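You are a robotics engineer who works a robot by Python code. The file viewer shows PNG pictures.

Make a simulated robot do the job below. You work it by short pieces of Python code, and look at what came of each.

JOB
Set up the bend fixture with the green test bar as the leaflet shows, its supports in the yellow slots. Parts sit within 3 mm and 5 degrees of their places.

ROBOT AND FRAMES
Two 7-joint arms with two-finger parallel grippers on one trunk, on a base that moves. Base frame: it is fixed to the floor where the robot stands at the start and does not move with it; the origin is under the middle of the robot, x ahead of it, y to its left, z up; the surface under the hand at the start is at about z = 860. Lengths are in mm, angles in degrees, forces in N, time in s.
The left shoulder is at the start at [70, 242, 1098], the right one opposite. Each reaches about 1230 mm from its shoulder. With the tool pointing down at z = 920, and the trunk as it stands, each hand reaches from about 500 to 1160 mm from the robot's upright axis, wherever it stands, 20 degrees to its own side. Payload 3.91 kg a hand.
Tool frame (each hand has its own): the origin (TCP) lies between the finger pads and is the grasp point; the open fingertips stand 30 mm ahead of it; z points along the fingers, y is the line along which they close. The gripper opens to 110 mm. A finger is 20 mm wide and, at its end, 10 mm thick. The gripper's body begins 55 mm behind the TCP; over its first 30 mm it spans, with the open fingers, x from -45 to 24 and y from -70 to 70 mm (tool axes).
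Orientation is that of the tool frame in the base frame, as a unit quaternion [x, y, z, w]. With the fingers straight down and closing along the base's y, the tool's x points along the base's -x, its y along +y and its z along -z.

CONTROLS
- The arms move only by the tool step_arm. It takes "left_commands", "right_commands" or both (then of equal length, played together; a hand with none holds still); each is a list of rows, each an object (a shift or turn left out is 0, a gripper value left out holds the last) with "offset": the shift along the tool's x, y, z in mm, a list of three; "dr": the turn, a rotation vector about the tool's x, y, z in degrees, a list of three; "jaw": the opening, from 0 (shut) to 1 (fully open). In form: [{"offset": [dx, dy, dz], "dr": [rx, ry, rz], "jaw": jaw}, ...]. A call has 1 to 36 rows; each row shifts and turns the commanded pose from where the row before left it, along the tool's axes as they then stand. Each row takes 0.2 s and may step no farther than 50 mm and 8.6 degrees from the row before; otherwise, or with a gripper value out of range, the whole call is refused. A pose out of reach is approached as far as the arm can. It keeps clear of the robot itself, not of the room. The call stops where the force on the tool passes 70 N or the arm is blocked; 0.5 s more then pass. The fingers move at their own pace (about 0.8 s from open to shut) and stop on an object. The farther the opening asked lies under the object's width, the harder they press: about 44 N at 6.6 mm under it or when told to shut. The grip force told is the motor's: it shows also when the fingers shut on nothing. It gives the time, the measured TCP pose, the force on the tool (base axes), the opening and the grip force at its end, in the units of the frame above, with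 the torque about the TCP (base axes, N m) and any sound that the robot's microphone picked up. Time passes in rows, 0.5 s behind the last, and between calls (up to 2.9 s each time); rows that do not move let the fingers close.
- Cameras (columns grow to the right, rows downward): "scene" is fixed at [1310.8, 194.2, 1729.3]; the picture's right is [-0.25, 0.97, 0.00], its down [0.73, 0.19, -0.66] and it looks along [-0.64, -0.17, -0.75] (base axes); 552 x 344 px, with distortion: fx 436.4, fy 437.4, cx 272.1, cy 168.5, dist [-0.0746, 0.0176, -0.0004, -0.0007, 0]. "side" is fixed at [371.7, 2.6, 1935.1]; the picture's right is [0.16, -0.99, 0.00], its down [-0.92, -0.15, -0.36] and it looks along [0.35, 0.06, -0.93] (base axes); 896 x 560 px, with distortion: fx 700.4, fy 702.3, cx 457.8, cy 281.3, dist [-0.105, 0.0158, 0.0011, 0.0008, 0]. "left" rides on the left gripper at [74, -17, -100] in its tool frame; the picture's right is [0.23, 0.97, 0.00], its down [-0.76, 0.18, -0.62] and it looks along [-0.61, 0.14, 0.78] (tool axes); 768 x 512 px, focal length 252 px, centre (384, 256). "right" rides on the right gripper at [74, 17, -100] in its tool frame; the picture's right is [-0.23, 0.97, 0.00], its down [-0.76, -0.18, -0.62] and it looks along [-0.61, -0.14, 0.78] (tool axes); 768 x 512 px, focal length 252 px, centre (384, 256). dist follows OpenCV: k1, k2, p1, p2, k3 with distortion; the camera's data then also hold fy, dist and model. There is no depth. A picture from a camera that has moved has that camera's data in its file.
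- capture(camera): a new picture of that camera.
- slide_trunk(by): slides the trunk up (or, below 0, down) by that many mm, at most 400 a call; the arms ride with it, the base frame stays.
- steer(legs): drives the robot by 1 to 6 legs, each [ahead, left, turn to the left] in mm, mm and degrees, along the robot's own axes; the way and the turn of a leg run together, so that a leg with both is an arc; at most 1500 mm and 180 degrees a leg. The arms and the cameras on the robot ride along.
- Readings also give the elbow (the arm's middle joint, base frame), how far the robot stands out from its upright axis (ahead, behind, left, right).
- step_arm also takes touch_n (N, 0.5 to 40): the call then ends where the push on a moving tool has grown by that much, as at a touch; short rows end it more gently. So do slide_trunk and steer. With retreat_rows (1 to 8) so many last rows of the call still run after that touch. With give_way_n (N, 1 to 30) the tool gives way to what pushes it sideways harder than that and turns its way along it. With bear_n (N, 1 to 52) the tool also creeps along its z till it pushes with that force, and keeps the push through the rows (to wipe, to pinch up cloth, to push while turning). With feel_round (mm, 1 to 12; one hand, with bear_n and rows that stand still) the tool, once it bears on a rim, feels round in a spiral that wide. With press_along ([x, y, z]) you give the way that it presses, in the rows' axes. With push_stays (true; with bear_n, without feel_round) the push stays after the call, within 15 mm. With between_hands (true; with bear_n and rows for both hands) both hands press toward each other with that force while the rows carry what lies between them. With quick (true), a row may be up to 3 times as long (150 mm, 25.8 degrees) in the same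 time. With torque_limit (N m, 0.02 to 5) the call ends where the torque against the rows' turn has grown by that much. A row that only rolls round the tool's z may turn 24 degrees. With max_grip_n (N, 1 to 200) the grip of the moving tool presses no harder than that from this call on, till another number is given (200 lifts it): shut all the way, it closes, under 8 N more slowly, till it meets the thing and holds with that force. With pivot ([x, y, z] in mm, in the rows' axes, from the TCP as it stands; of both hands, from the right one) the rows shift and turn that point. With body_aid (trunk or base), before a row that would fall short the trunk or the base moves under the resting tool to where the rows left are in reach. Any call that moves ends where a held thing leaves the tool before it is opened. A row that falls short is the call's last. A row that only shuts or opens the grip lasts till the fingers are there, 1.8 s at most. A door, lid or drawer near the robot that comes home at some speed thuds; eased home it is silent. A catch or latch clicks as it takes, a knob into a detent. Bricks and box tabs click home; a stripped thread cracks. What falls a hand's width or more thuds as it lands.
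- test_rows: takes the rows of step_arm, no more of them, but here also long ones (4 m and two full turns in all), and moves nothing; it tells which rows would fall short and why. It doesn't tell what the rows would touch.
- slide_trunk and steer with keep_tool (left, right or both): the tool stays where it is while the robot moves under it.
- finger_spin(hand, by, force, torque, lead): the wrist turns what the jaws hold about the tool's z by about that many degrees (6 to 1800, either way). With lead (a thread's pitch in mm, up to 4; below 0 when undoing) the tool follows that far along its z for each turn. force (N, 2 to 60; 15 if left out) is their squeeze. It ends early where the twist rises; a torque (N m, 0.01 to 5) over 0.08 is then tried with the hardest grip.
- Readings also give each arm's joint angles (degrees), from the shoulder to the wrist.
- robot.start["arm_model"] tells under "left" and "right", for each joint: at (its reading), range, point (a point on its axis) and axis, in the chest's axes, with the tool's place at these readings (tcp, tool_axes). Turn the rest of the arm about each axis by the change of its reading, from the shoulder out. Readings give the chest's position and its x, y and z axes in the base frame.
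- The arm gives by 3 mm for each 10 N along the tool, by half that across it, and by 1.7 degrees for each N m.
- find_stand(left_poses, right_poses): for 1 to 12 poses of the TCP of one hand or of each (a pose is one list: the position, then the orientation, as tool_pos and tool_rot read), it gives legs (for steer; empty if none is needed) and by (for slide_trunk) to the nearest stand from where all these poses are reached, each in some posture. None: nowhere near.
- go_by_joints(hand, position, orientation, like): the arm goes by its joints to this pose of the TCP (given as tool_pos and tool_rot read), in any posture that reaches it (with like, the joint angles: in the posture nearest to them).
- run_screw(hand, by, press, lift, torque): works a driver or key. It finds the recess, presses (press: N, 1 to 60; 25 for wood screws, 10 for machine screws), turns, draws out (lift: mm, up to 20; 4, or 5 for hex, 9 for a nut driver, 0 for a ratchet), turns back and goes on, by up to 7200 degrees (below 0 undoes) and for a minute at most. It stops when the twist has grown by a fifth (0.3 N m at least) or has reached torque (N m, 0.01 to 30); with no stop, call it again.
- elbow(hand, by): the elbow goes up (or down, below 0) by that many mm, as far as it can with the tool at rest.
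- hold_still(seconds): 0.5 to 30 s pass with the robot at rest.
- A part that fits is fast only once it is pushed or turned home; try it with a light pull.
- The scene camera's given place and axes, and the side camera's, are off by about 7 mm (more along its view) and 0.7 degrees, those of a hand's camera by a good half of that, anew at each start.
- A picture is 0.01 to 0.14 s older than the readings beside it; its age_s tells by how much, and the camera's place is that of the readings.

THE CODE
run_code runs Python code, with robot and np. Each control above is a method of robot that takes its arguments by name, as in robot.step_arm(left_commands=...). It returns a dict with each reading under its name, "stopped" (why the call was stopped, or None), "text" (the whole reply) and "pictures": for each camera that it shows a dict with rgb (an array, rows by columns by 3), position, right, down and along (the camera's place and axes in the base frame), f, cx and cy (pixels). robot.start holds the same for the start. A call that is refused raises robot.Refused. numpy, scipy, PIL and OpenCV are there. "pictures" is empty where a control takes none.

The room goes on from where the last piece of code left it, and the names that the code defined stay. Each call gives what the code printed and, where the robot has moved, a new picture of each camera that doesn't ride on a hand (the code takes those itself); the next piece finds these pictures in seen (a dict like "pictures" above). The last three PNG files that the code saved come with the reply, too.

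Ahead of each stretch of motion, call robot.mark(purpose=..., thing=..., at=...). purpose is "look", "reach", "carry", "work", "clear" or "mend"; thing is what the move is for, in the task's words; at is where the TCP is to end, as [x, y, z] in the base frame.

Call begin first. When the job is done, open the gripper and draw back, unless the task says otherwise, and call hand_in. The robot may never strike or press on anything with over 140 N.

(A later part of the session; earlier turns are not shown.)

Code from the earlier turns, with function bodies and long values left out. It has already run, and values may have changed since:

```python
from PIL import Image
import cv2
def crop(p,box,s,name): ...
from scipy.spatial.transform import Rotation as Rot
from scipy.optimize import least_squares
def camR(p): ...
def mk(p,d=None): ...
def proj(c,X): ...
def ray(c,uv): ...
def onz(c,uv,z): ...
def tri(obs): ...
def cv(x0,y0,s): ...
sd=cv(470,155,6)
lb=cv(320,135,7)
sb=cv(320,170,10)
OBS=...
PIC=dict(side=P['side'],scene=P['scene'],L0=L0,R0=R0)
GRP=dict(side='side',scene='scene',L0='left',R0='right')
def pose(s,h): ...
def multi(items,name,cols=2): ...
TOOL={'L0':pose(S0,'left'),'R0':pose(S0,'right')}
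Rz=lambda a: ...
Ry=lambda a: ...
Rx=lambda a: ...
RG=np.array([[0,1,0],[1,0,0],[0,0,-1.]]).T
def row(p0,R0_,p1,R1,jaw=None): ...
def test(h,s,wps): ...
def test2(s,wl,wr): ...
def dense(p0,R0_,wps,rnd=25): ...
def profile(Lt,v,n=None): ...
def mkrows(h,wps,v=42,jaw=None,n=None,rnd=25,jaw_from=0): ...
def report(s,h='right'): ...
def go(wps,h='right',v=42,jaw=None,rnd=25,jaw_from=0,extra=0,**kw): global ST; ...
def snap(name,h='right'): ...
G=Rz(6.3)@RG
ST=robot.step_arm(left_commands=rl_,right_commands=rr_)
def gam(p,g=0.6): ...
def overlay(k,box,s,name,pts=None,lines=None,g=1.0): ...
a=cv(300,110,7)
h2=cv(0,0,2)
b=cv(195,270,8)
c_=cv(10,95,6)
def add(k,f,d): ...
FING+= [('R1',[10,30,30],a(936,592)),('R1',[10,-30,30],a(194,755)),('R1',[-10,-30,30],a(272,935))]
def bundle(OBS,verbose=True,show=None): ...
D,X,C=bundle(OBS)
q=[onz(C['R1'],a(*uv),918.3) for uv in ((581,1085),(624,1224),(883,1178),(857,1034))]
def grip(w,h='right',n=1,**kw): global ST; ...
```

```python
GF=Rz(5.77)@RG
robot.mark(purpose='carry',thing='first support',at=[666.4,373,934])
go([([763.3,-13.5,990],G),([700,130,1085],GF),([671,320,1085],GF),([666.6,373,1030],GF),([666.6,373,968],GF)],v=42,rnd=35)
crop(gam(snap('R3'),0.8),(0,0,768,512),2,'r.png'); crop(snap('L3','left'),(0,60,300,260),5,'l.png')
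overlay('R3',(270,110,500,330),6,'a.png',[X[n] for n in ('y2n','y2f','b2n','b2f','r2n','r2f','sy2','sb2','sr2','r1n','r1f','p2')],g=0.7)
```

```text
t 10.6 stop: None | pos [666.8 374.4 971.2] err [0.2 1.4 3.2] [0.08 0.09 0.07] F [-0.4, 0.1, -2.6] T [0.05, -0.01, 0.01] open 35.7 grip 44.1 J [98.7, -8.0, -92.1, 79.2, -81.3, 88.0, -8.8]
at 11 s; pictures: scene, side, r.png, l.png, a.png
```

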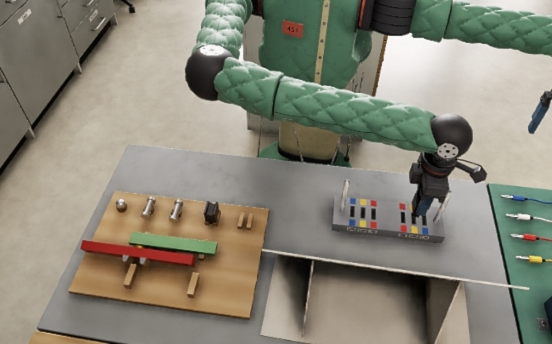

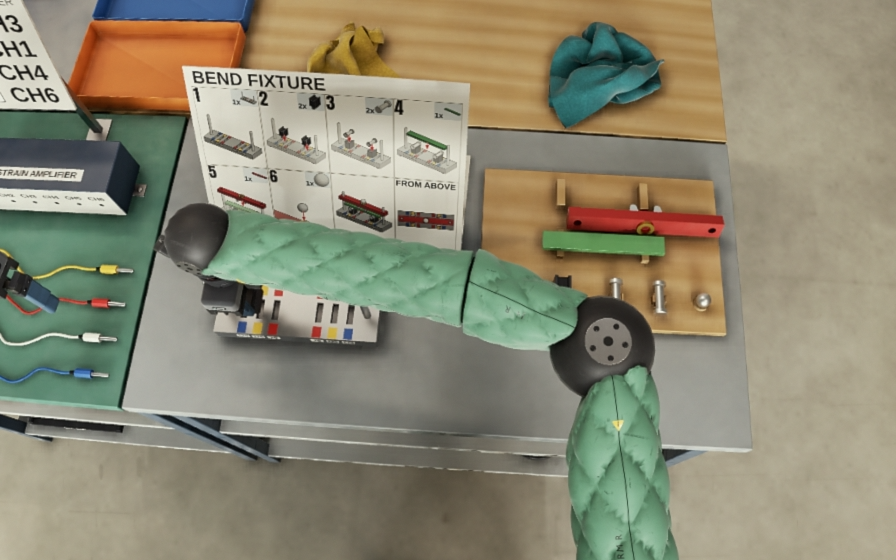

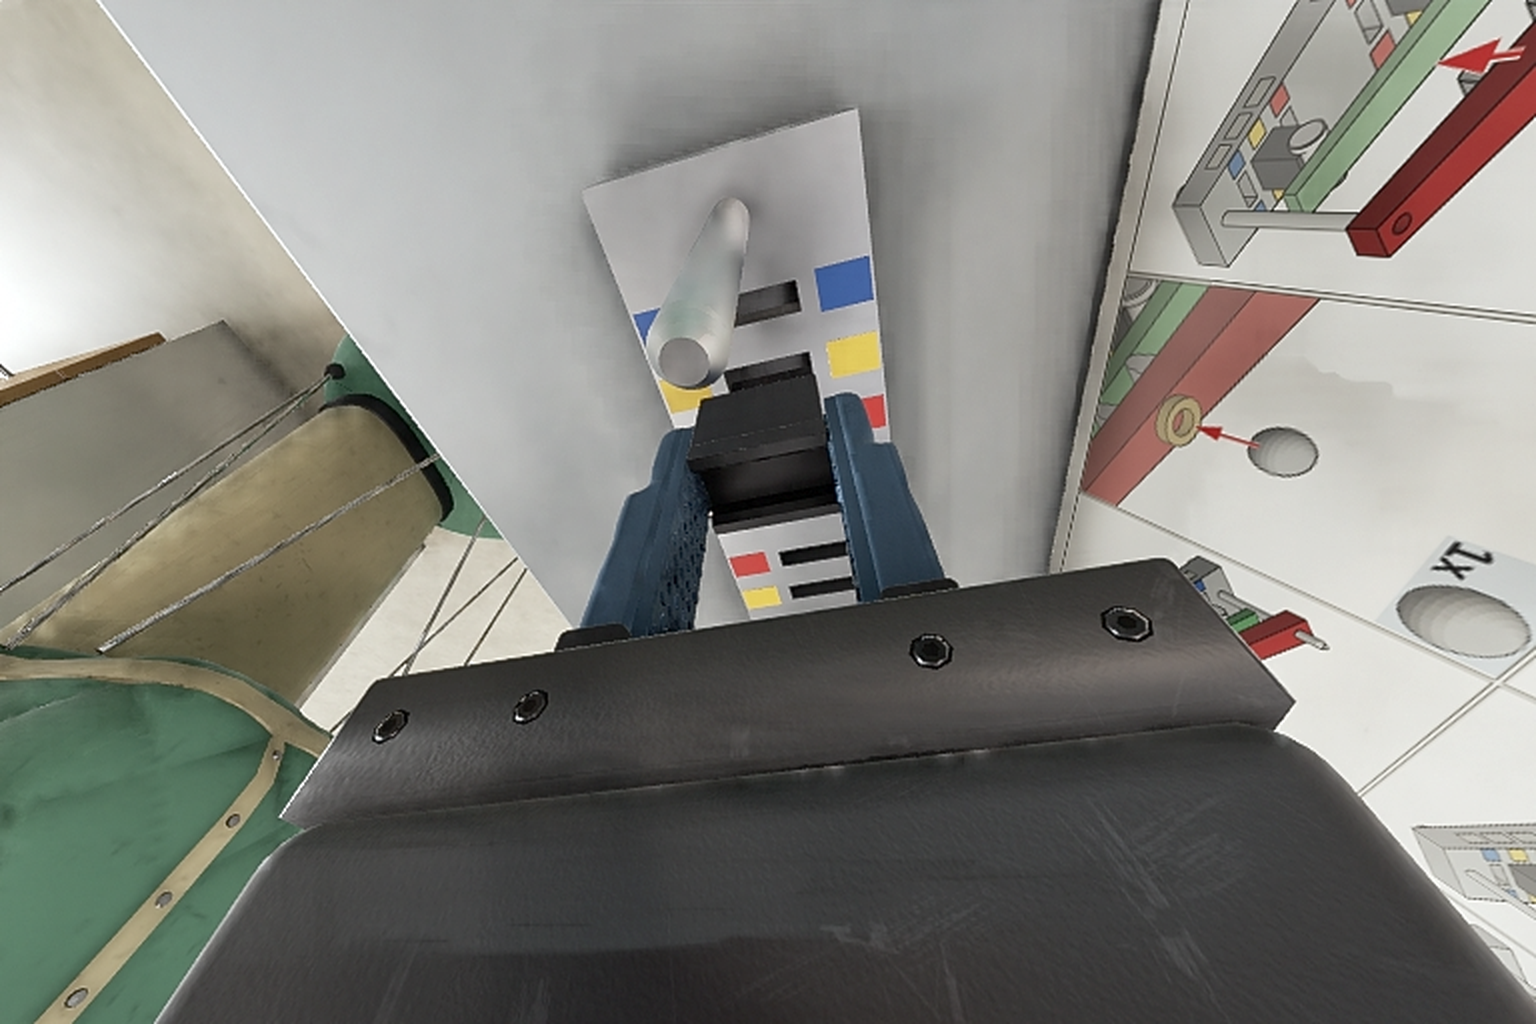

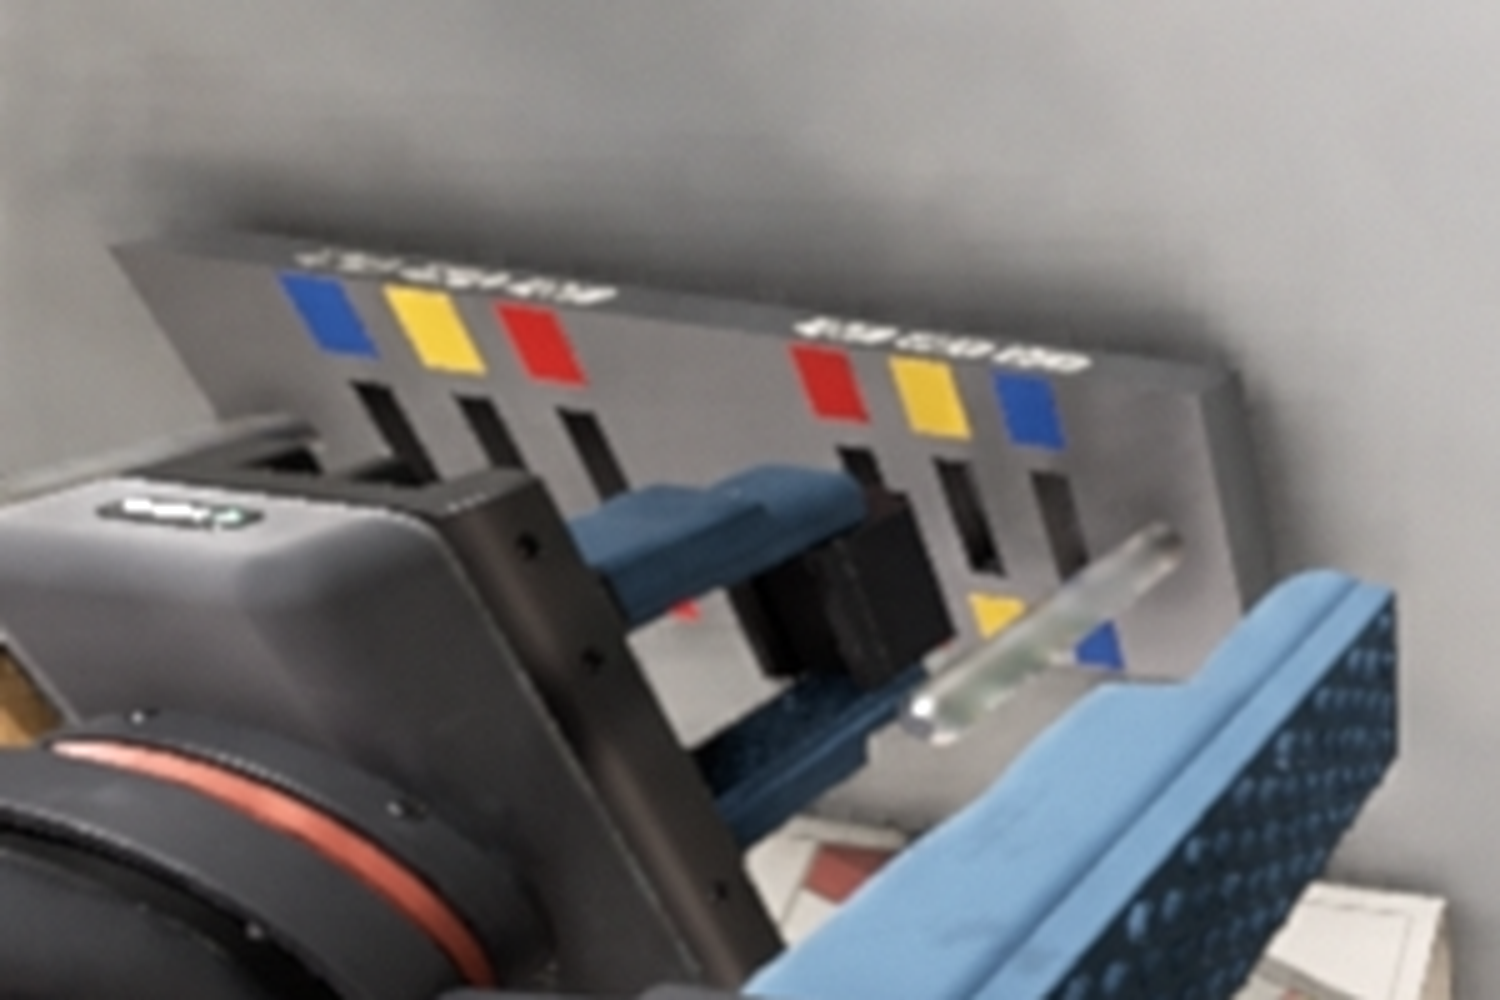

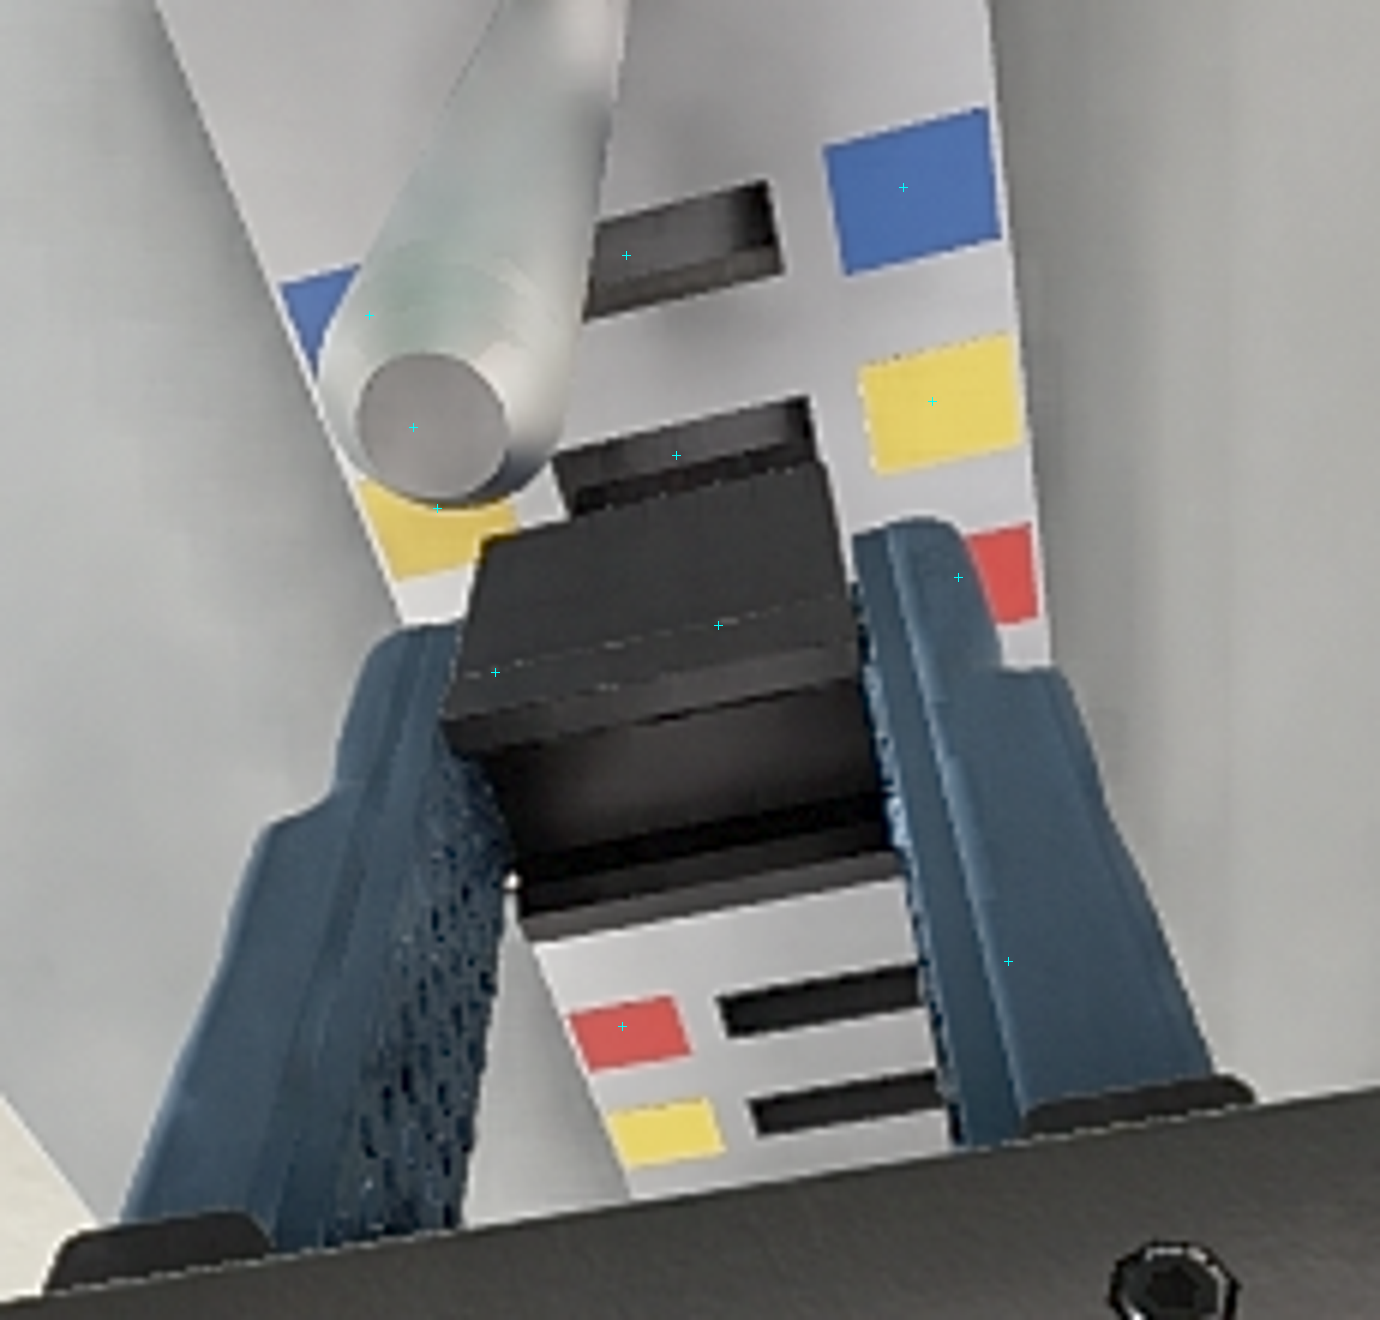

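```python
a3=cv(270,110,6); a2=cv(192,100,4)
add('R3',a3,dict(b2f=(914,191),y2f=(942,404),r1n=(630,1033),y1n=(668,1132),p2=(432,425)))
add('R3',h2,dict(fNL=(582,191),fFL=(858,108)))
add('R2',a2,dict(bNL=(362,181),gNL=(1260,635),gFL=(1445,606)))
a1=cv(460,185,8)
add('R1',a1,dict(gNL=(165,228),gFL=(447,166),rTopL=(673,527),rBotL=(830,464),holeL=(553,556)))
add('side',sd,dict(holeL=(645,408)))
LEVEL=[['bFL','bFR','bNL','bNR'],['gFL','gFR','gNL','gNR'],['s1NL','s1FR','s1NR','s2NL','s2NR','s2FR','s2FL'],['p1','p2'],
 ['y1n','y1f','y2n','y2f','b1n','b1f','b2n','b2f','r1n','r1f','r2n','r2f','sy1','sy2','sr1','sr2','sb1','sb2']]
def bundle(OBS,verbose=True,show=None):
    gs=['side','scene','left','right']; names=[n for n in OBS if len(OBS[n])>1]
    C={k:mk(v) for k,v in PIC.items()}
    X0=np.array([tri([(C[k],uv) for k,uv in OBS[n].items()])[0] for n in names])
    sig=np.array([[4,4,9,.45,.45,.45]]*2+[[2.5,2.5,6,.3,.3,.3]]*2)
    IDX={k:[i for i,n in enumerate(names) if k in OBS[n]] for k in PIC}
    UV={k:np.array([OBS[names[i]][k] for i in IDX[k]]) for k in PIC}
    hk=[k for k in PIC if GRP[k] in('left','right') and IDX[k]]; m=24+6*len(hk)
    used=[k for k in PIC if IDX[k]]
    LV=[[names.index(n) for n in g] for g in LEVEL]
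    def f(x):
        D=x[:24].reshape(4,6); E=x[24:m].reshape(-1,6); X=x[m:].reshape(-1,3)
        C={k:mk(PIC[k],D[gs.index(GRP[k])]+(E[hk.index(k)] if k in hk else 0)) for k in used}
        r=[(D/sig).ravel(),(E/np.array([.5,.5,.5,.08,.08,.08])).ravel()]
        for k in C: r.append(((proj(C[k],X[IDX[k]])-UV[k])/0.4).ravel())
        for k,T,uv in FING:
            p,R=TOOL[k]; r.append((proj(mk(PIC[k],D[gs.index(GRP[k])]),p+R@np.array(T))[0]-uv)/1.5)
        for g in LV: r.append((X[g,2]-X[g,2].mean())/0.15)
        return np.concatenate(r)
    s=least_squares(f,np.r_[np.zeros(m),X0.ravel()],loss='soft_l1',f_scale=2)
    D=dict(zip(gs,s.x[:24].reshape(4,6))); X=dict(zip(names,s.x[m:].reshape(-1,3))); E=dict(zip(hk,s.x[24:m].reshape(-1,6)))
    C={k:mk(v,D[GRP[k]]+E.get(k,0)) for k,v in PIC.items()}
    if verbose:
        print(D); print(E)
        for n in names:
            if show is None or show in OBS[n]: print(n,X[n],{k:round(float(np.linalg.norm(proj(C[k],X[n])[0]-uv)),1) for k,uv in OBS[n].items()})
    return D,X,C
D,X,C=bundle(OBS)
for k in ('R0','R1','R2','R3'):
    p,R=TOOL[k]; c=mk(PIC[k]); print(k,R.T@(c['t']-p),R.T@(C[k]['t']-p))
def fitheld(k,model,uvs,Rw,x0):
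    def f(x):
        Q=Rw@Rot.from_rotvec(np.radians(x[3:])).as_matrix()
        return np.r_[((proj(C[k],x[:3]+np.array(model)@Q.T)-np.array(uvs))/0.4).ravel(),x[3:]/0.3]
    s=least_squares(f,np.r_[x0,0,0,0]); print('fit',s.x,'res',(s.fun[:-3]*.4)); return s.x
SM=[[-18,13,0],[-18,-13,0],[18,13,0],[-18,13,-36],[18,13,-36]]
x=fitheld('R3',SM,[a3(440,722),a3(534,941),a3(853,637),a3(482,540),a3(824,461)],Rz(5.77),[666,373,961])
x=fitheld('R3',SM[:3],[a3(440,722),a3(534,941),a3(853,637)],Rz(5.77),[666,373,961])
zb=X['sy2'][2]
print([onz(C['R3'],a3(*uv),zb) for uv in ((550,455),(808,396),(768,179),(785,272))])
```

```text
{'side': array([ 1.39,  1.74,  1.52, -0.12, -0.37, -0.3 ]), 'scene': array([ -1.53,   2.39, -11.29,   0.02,   0.06,   0.36]), 'left': array([ 2.11,  0.13,  8.48,  0.25,  0.08, -0.22]), 'right': array([ 0.36, -1.52,  1.19, -0.11, -0.11,  0.2 ])}
{'L0': array([-0.32,  0.02, -0.07,  0.05, -0.  ,  0.03]), 'R0': array([-0.19,  0.28, -0.38, -0.02,  0.02,  0.  ]), 'R1': array([-0.1 , -0.66,  0.44,  0.01, -0.01, -0.01]), 'L1': array([-0.56,  0.32, -0.04, -0.05, -0.06, -0.05]), 'R2': array([ 0.05, -0.37, -0.31,  0.03,  0.  , -0.01]), 'R3': array([-0.46, -0.26, -0.1 ,  0.04, -0.07,  0.04])}
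bFL [983.97  59.52 870.43] {'side': 0.2, 'scene': 0.2, 'R0': 0.3, 'R1': 0.2}
bFR [1027.23 -336.56  870.45] {'side': 0.2, 'scene': 0.3, 'R0': 0.4, 'L0': 0.3}
bNL [708.98  29.32 870.37] {'side': 0.2, 'scene': 0.5, 'R0': 0.8, 'L0': 0.5, 'R1': 0.5, 'R2': 0.1}
bNR [ 752.53 -366.12  870.42] {'side': 0.2, 'scene': 0.2, 'R0': 0.2}
gFL [871.83 -52.38 892.39] {'side': 0.3, 'scene': 0.5, 'R0': 0.0, 'R1': 0.4, 'R2': 0.4}
gFR [ 893.57 -251.94  892.39] {'side': 0.4, 'scene': 0.4, 'R0': 0.3, 'L0': 0.4}
gNL [842.65 -55.75 892.29] {'side': 0.3, 'scene': 0.4, 'R0': 0.6, 'R1': 0.3, 'R2': 0.4}
gNR [ 864.72 -253.38  892.3 ] {'side': 0.4, 'scene': 0.3, 'R0': 0.4, 'L0': 0.5}
holeR [ 917.19 -329.14  896.35] {'side': 0.3, 'R0': 0.2, 'L0': 0.1}
ring [ 900.39 -218.22  900.22] {'side': 0.6, 'R0': 0.5, 'L0': 0.6}
ball [ 796.08 -322.14  886.84] {'side': 0.3, 'scene': 0.2, 'R0': 0.3}
rTopR [ 924.3  -344.66  910.8 ] {'side': 0.4, 'scene': 0.2, 'R0': 0.3, 'L0': 0.3}
rBotR [ 942.65 -343.09  905.44] {'side': 0.3, 'scene': 0.1, 'R0': 0.2, 'L0': 0.2}
rTopL [896.35 -89.92 911.44] {'side': 0.8, 'scene': 0.6, 'R1': 0.3}
rBotL [916.03 -88.74 904.66] {'side': 0.3, 'scene': 0.1, 'R1': 0.1}
rLowR [ 914.54 -345.73  880.81] {'side': 0.3, 'R0': 0.3, 'L0': 0.0}
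s1NL [743.53  -3.4  917.88] {'side': 0.5, 'scene': 0.1, 'R0': 0.4, 'R1': 0.0}
s1FR [781.64 -24.55 917.93] {'side': 0.4, 'scene': 0.1, 'R0': 0.6, 'L0': 0.3, 'R1': 0.3}
s1NR [746.28 -28.85 917.87] {'side': 0.4, 'scene': 0.4, 'R0': 0.4, 'L0': 0.9, 'R1': 0.1}
s2NL [751.95 -82.81 917.87] {'side': 0.5, 'scene': 0.5, 'R0': 0.3, 'L0': 0.7, 'R1': 0.4}
s2NR [ 754.93 -108.29  917.82] {'side': 0.4, 'scene': 0.5, 'R0': 0.6, 'L0': 0.5, 'R1': 0.2}
s2FR [ 790.48 -104.44  917.93] {'side': 0.3, 'scene': 0.3, 'R0': 0.6, 'L0': 0.6, 'R1': 0.3}
s2FL [787.72 -78.83 917.91] {'side': 0.3, 'scene': 0.8, 'R0': 0.4, 'L0': 0.5, 'R1': 0.1}
y1n [647.06 249.9  888.23] {'scene': 0.2, 'L0': 0.2, 'side': 0.2, 'L1': 0.2, 'R3': 0.2}
y1f [710.61 256.3  888.22] {'scene': 0.0, 'L0': 0.0, 'side': 0.2, 'L1': 0.1}
y2n [634.91 369.45 888.2 ] {'scene': 0.0, 'L0': 0.1, 'side': 0.1, 'L1': 0.1}
y2f [698.73 375.82 888.2 ] {'scene': 0.1, 'L0': 0.1, 'side': 0.2, 'R3': 0.1}
b1n [649.54 225.12 888.22] {'scene': 0.0, 'L0': 0.1, 'side': 0.1, 'L1': 0.1}
b1f [713.03 231.53 888.22] {'scene': 0.2, 'L0': 0.1, 'L1': 0.1}
b2n [632.54 394.39 888.19] {'scene': 0.1, 'L0': 0.2, 'side': 0.2, 'L1': 0.2}
b2f [696.25 400.83 888.19] {'scene': 0.1, 'L0': 0.1, 'side': 0.3, 'R3': 0.1}
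p1 [683.92 201.52 999.98] {'scene': 0.2, 'L0': 0.2, 'side': 0.1}
p2 [ 661.31  423.79 1000.01] {'scene': 0.6, 'L0': 0.1, 'side': 0.3, 'R3': 0.0}
r1n [644.38 275.06 888.22] {'side': 0.1, 'scene': 0.1, 'L0': 0.1, 'L1': 0.1, 'R3': 0.2}
fNL [617.96 438.08 887.28] {'side': 0.4, 'L0': 0.1, 'L1': 0.5, 'R3': 0.3}
fNR [644.63 179.44 887.65] {'side': 0.2, 'L0': 0.4, 'L1': 0.3}
fFR [727.59 187.7  886.86] {'side': 0.3, 'scene': 0.8, 'L1': 0.3}
r1f [708.13 281.33 888.21] {'side': 0.1, 'L1': 0.1, 'L0': 0.1, 'scene': 0.1}
r2n [637.4  344.62 888.2 ] {'side': 0.1, 'L1': 0.1, 'L0': 0.0, 'scene': 0.1}
r2f [701.24 351.02 888.21] {'side': 0.1, 'L1': 0.0, 'L0': 0.1, 'scene': 0.1}
sy1 [678.53 253.15 888.21] {'side': 0.2, 'L1': 0.1, 'scene': 0.1}
sy2 [666.4  372.53 888.2 ] {'side': 0.1, 'L1': 0.1, 'scene': 0.2}
sr1 [676.05 278.   888.21] {'side': 0.1, 'L1': 0.1, 'scene': 0.1}
sr2 [668.86 347.83 888.19] {'side': 0.1, 'L1': 0.2, 'scene': 0.2}
sb1 [680.93 228.09 888.23] {'side': 0.2, 'L1': 0.2, 'scene': 0.1}
sb2 [663.91 397.32 888.2 ] {'side': 0.1, 'scene': 0.1}
fFL [701.9  446.72 887.49] {'side': 0.3, 'R3': 0.1}
holeL [ 894.14 -106.74  895.13] {'R1': 0.0, 'side': 0.0}
R0 [ 74.06  17.55 -99.09] [ 74.47  17.83 -97.69]
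R1 [  74.4    16.68 -100.19] [ 75.01  17.11 -97.56]
R2 [ 73.08  17.21 -99.41] [ 73.9   17.83 -97.55]
R3 [ 73.45  17.31 -99.51] [ 74.16  17.39 -97.55]
fit [665.81 370.67 958.06  -0.11   0.06   0.17] res [ 0.4   0.14 -0.51  0.34 -0.   -0.    0.46 -0.48 -0.38 -0.05]
fit [665.82 370.72 958.     0.05  -0.03   0.16] res [ 0.42 -0.01 -0.49  0.12  0.02 -0.09]
[array([650.03, 375.79, 888.2 ]), array([682.6 , 379.04, 888.2 ]), array([680.19, 404.33, 888.2 ]), array([681.15, 394.03, 888.2 ])]
at 11 s; pictures: none, as the robot has not moved
```

```python
print(tri([(C['R1'],a(395,497)),(C['R2'],a2(606,521))]),tri([(C['R1'],a(464,718)),(C['R2'],a2(668,668))]))
print(onz(C['R2'],a2(606,521),917.9),onz(C['R2'],a2(668,668),917.9))
print('bottom',tri([(C['R1'],a(421,384)),(C['R2'],a2(634,400))]),tri([(C['R1'],a(722,308)),(C['R2'],a2(861,349))]))
l3=cv(0,60,5)
add('L3',l3,dict(b1n=(328,315),y1n=(435,330),r1n=(542,345),r2n=(830,385),y2n=(930,398),b2n=(1030,412)))
D,X,C=bundle(OBS,False)
print(tri([(C['R3'],a3(482,540)),(C['L3'],l3(905,493))]),tri([(C['R3'],a3(824,461)),(C['L3'],l3(953,636))]))
snap('sc3','scene')
def box(c,R,h):
    V=lambda *s:np.array(c)+R@(np.array(s)*h)
    L=[[V(-1,-1,z),V(1,-1,z),V(1,1,z),V(-1,1,z),V(-1,-1,z)] for z in(-1,1)]
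    return L+[[V(i,j,-1),V(i,j,1)] for i in(-1,1) for j in(-1,1)]
B=box([665.8,370.7,940],Rz(5.77),np.array([18,13,18]))
overlay('sc3',(395,180,455,240),16,'a.png',None,B,g=0.5)
overlay('L3',(130,140,230,220),12,'b.png',None,B,g=0.5)
overlay('R3',(330,170,440,280),10,'c.png',None,B,g=0.5)
```

```text
(array([743.64,  -3.77, 917.24]), np.float64(0.3302237273121591)) (array([746.45, -30.06, 916.02]), np.float64(0.6191985036612095))
[743.92  -3.42 917.9 ] [747.15 -28.56 917.9 ]
bottom (array([743.52,  -4.25, 882.04]), np.float64(0.08132851482963588)) (array([778.84,   0.72, 884.45]), np.float64(0.040815260935630704))
(array([646.19, 381.64, 922.91]), np.float64(0.45176280090959153)) (array([682.26, 386.94, 925.94]), np.float64(0.5239037337204309))
at 11 s; pictures: a.png, b.png, c.png
```

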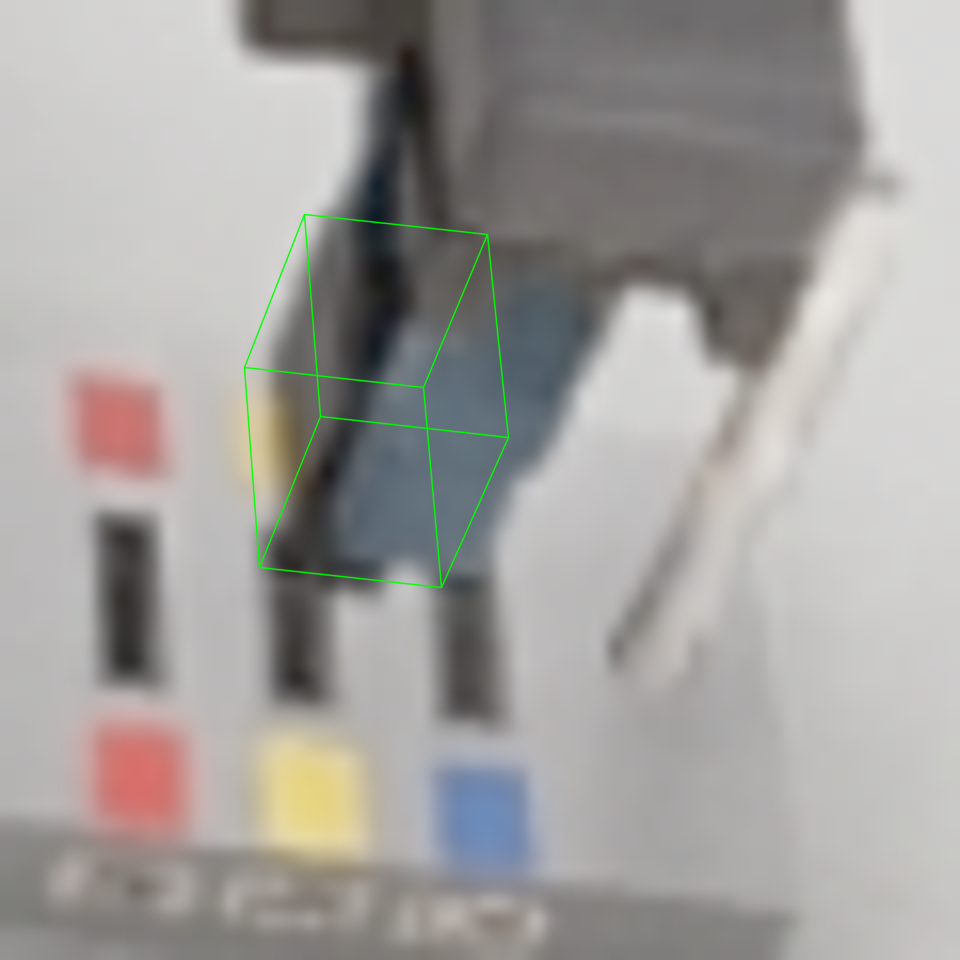

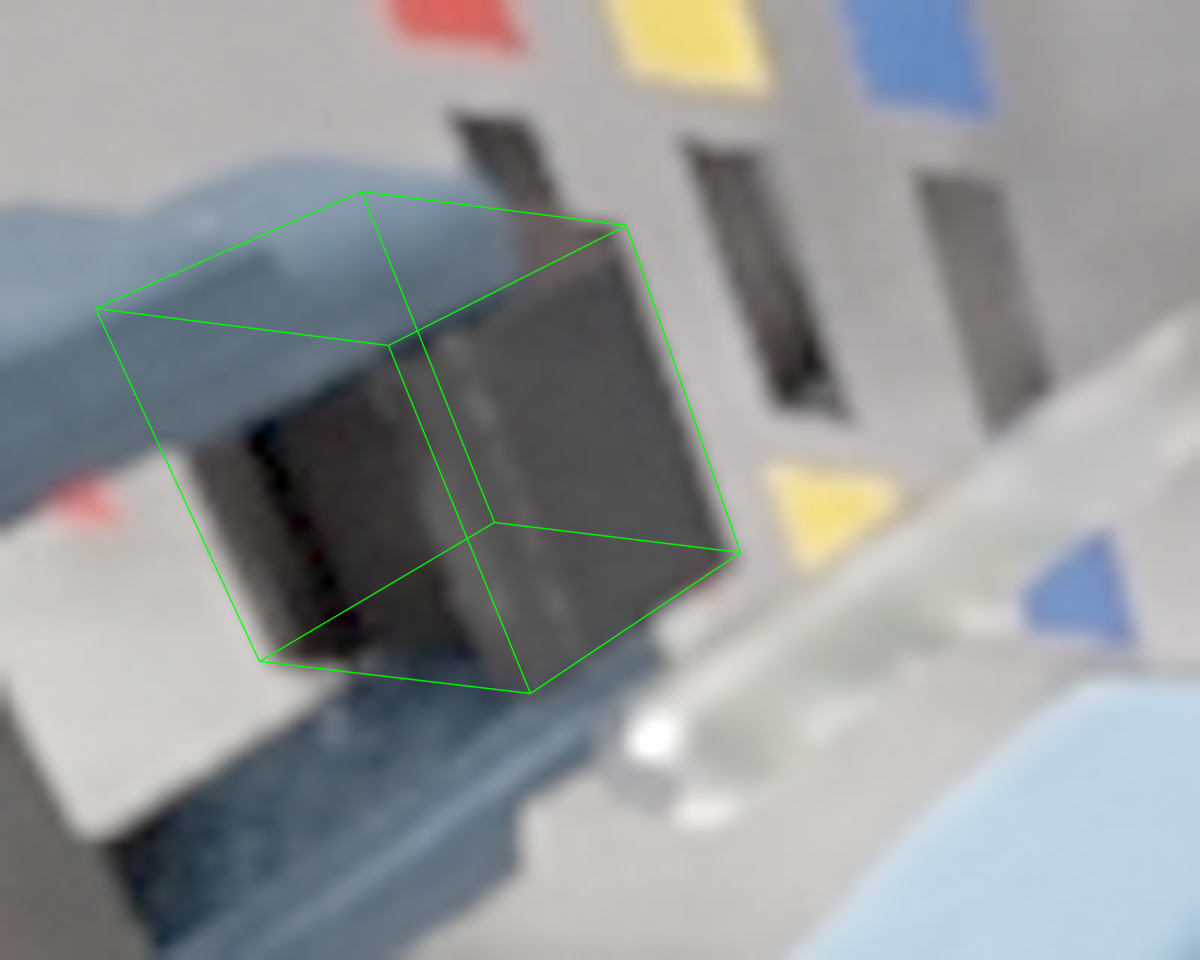

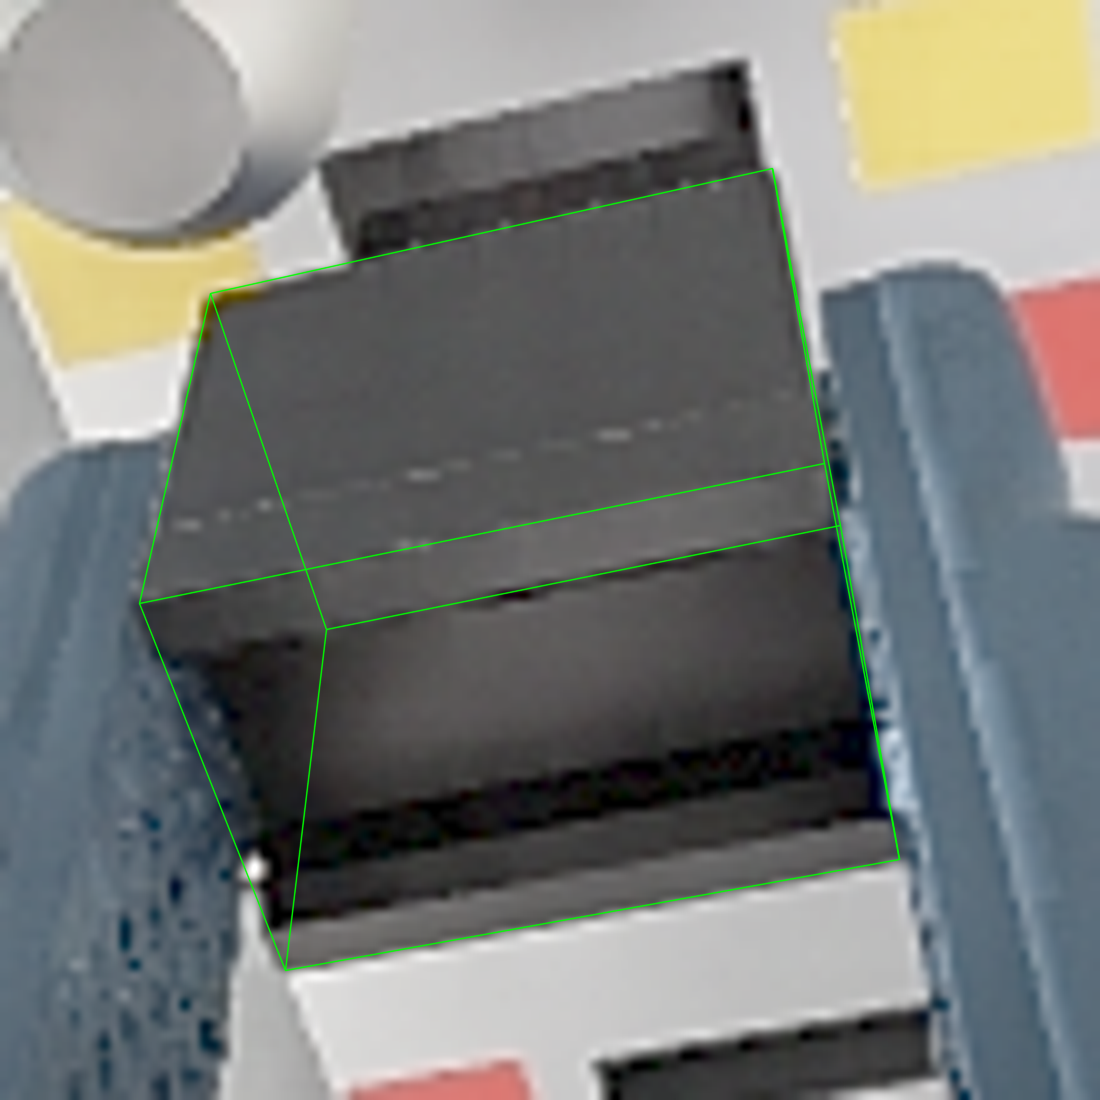

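```python
go([([667.3,373.3,949],GF)],v=10)
snap('R4'); snap('L4','left'); snap('sc4','scene')
overlay('R4',(320,130,460,280),8,'c.png',[X[n] for n in ('y2n','y2f','b2n','b2f','r2n','r2f','p2')],box([666.8,372.4,888.2],Rz(5.77),np.array([16.3,5.15,0])),g=0.5)
overlay('L4',(130,130,230,210),12,'b.png',None,None,g=0.5)
overlay('sc4',(395,180,455,240),16,'a.png',None,None,g=0.5)
print(C['R4']['t']-mk(PIC['R3'],D['right'])['t'])
```

```text
t 11.9 stop: None | pos [666.5 374.1 950.1] err [-0.8  0.8  1.1] [0.   0.   0.07] F [0.2, 0.7, -1.8] T [-0.02, -0.01, -0.03] open 35.7 grip 44.0 J [97.6, -8.0, -93.0, 79.5, -82.2, 87.1, -8.6]
[  0.     0.59 -20.7 ]
at 12 s; pictures: scene, side, c.png, b.png, a.png
```

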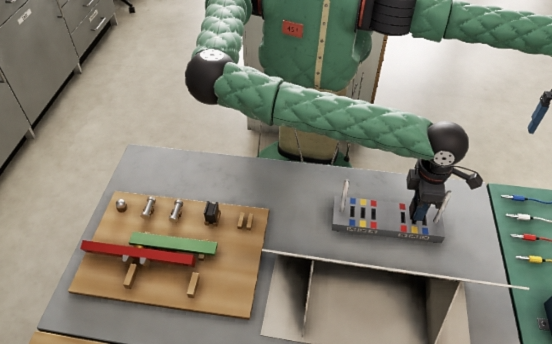

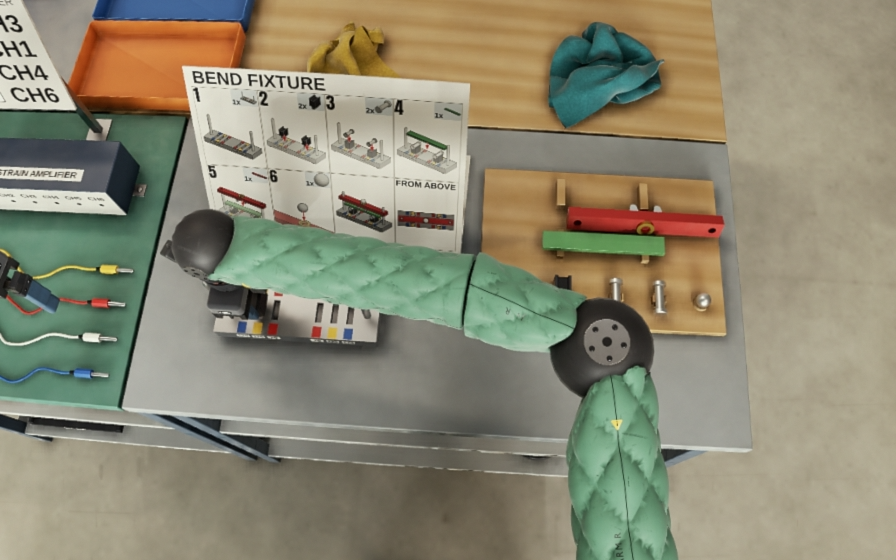

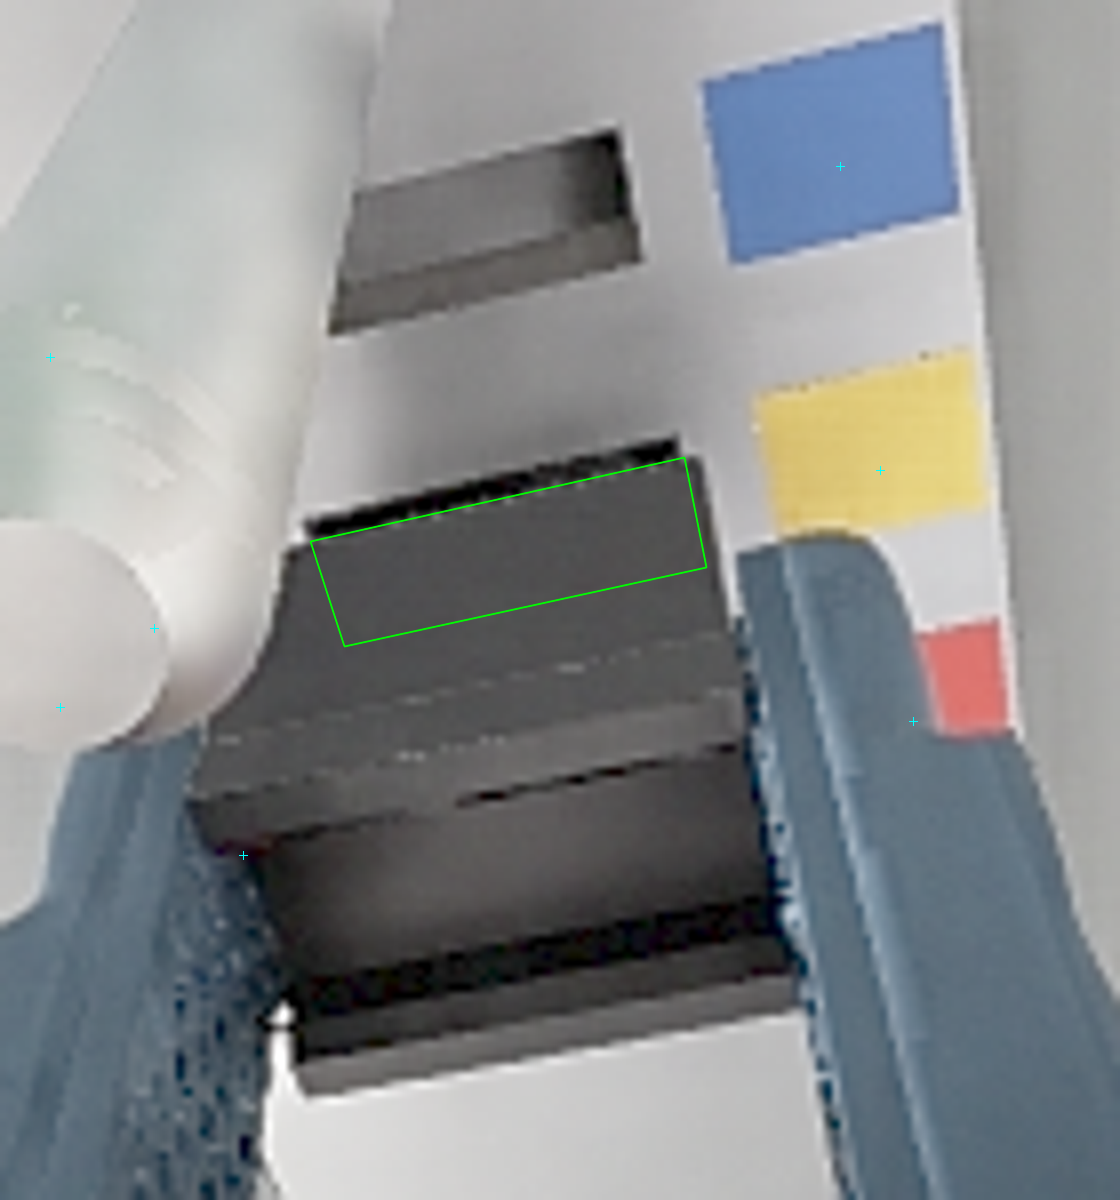

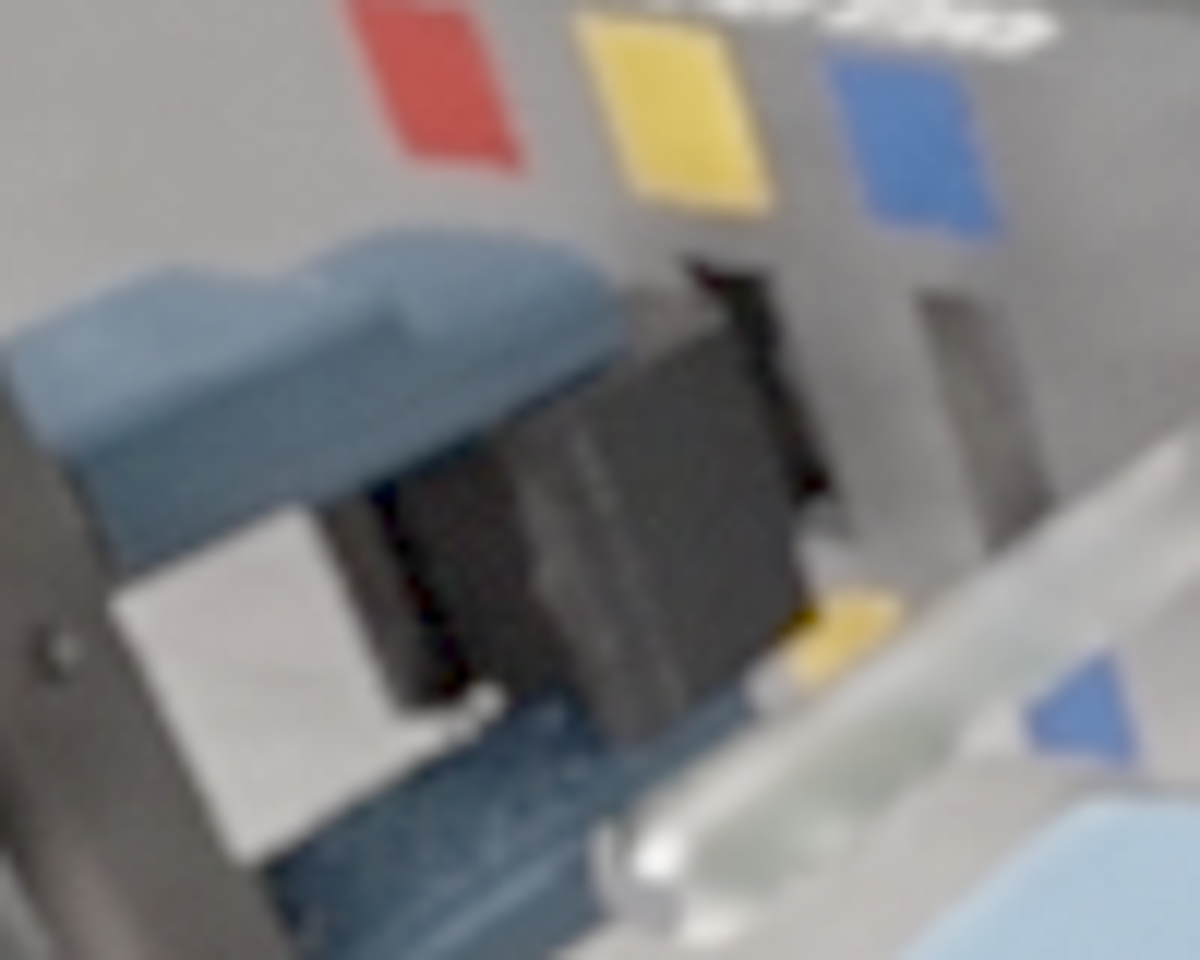

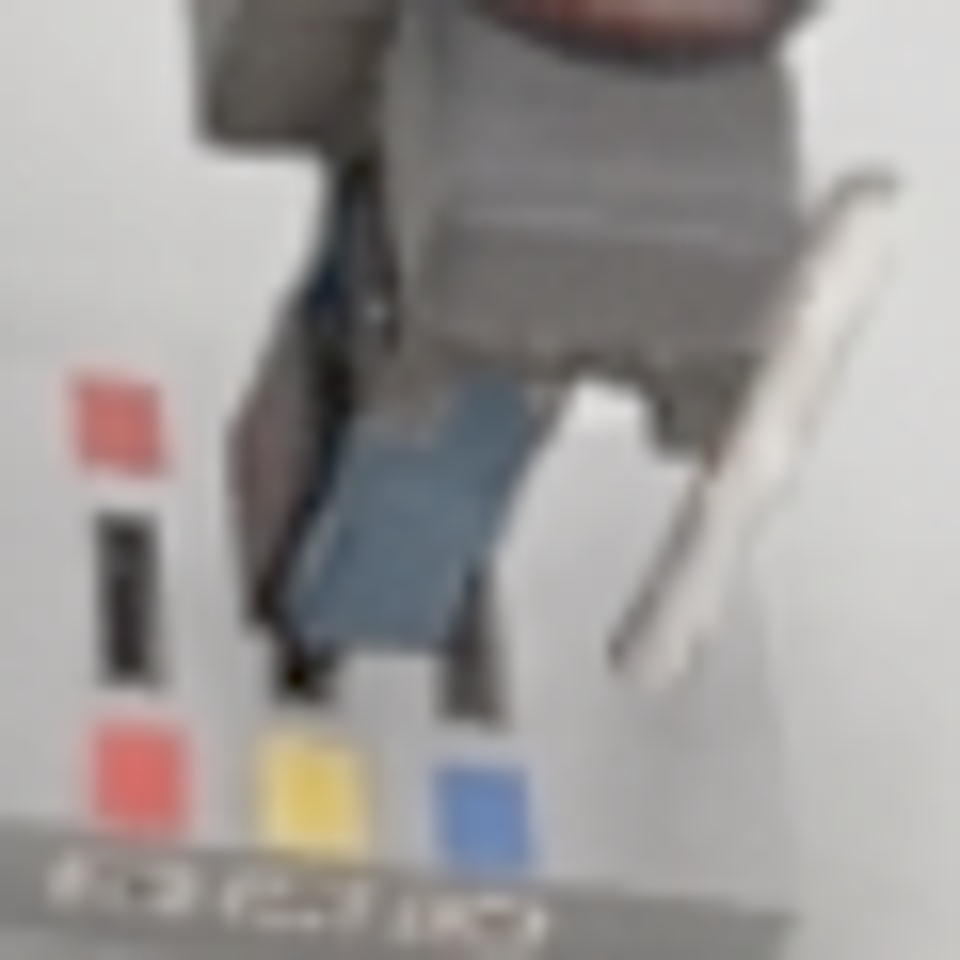

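```python
def reloc(k,pairs,st=1.0,sr=0.1):
    Xs=np.array([X[n] if isinstance(n,str) else n for n,_ in pairs]); U=np.array([u for _,u in pairs])
    f=lambda e:np.r_[((proj(mk(PIC[k],D[GRP[k]]+e),Xs)-U)/0.4).ravel(),e/np.array([st]*3+[sr]*3)]
    s=least_squares(f,np.zeros(6)); c0=mk(PIC[k],D[GRP[k]]); C[k]=mk(PIC[k],D[GRP[k]]+s.x)
    print('reloc',k,C[k]['t']-c0['t'],s.x[3:],'res',np.abs(s.fun[:-6]).max()*.4)
a4=cv(320,130,8)
X['e1'],X['e2'],X['e3'],X['e4']=[onz(C['R3'],a3(*uv),888.2) for uv in ((550,455),(808,396),(768,179),(785,272))]
EX={n:X[n] for n in('e1','e2','e3','e4')}
reloc('R4',[('b2f',a4(834,145)),('y2f',a4(874,448)),('e1',a4(302,522)),('e2',a4(679,433)),('e3',a4(619,126)),('e4',a4(644,262))])
print(C['R4']['t']-C['R3']['t'])
l4=cv(130,130,12)
C['L4']=C['L3']
print(tri([(C['R4'],a3(482,540)),(C['L4'],l4(732,305))]),tri([(C['R4'],a3(824,461)),(C['L4'],l4(818,612))]))
```

```text
reloc R4 [ 0.3  -1.24  1.  ] [-0.05  0.01  0.01] res 0.5710435024994354
[  0.78  -1.   -19.61]
(array([647.66, 381.26, 904.88]), np.float64(0.8890002489719393)) (array([683.39, 383.99, 903.47]), np.float64(0.5112879031026409))
at 12 s; pictures: none, as the robot has not moved
```

```python
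go([([667.2,374.6,946.5],GF),([667.2,374.6,930],GF)],v=3,rnd=1,touch_n=6)
print(ST['text'])
snap('R5'); overlay('R5',(320,130,460,280),8,'c.png',None,None,g=0.5)
```

```text
t 13.9 stop: None | pos [665.8 373.8 931.9] err [-1.4 -0.8  1.9] [0.16 0.01 0.07] F [-0.5, 0.0, 1.1] T [0.03, -0.01, 0.04] open 35.7 grip 43.9 J [96.7, -8.1, -93.9, 79.6, -83.1, 86.0, -8.5]
time: 13.9
left_tool_pos: [560.1, 619.2, 1151.3]
left_tool_rot: [-0.001, 1.0, -0.001, 0.0]
left_ft_force: [0.6, -0.1, 1.2]
left_wrist_torque: [-0.02, 0.01, -0.02]
left_opening: 109.8
left_grasp_force: 0.0
left_joint angles: [104.2, 86.3, -75.8, 110.4, -78.9, 116.0, -153.2]
left_elbow: [137.4, 778.6, 1126.1]
right_tool_pos: [665.8, 373.8, 931.9]
right_tool_rot: [0.67, 0.742, 0.001, -0.001]
right_ft_force: [-0.5, 0.0, 1.1]
right_wrist_torque: [0.03, -0.01, 0.04]
right_opening: 35.7
right_grasp_force: 43.9
right_joint angles: [96.7, -8.1, -93.9, 79.6, -83.1, 86.0, -8.5]
right_elbow: [593.8, -129.5, 1160.0]
right joints allow a turn about the tool's z of: [180.0, -160.0]
trunk travel left (down, up): [-543.0, 397.0]
robot x, y, heading: [0.3, 0.3, 0.2]
stands out: [724.0, 270.0, 867.0, 313.0]
chest position: [9.4, 7.0, 1097.8]
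chest axes: [[1.0, 0.0, -0.0081], [0.0, 1.0, -0.0065], [0.0081, 0.0065, 0.9999]]
at 14 s; pictures: scene, side, c.png
```

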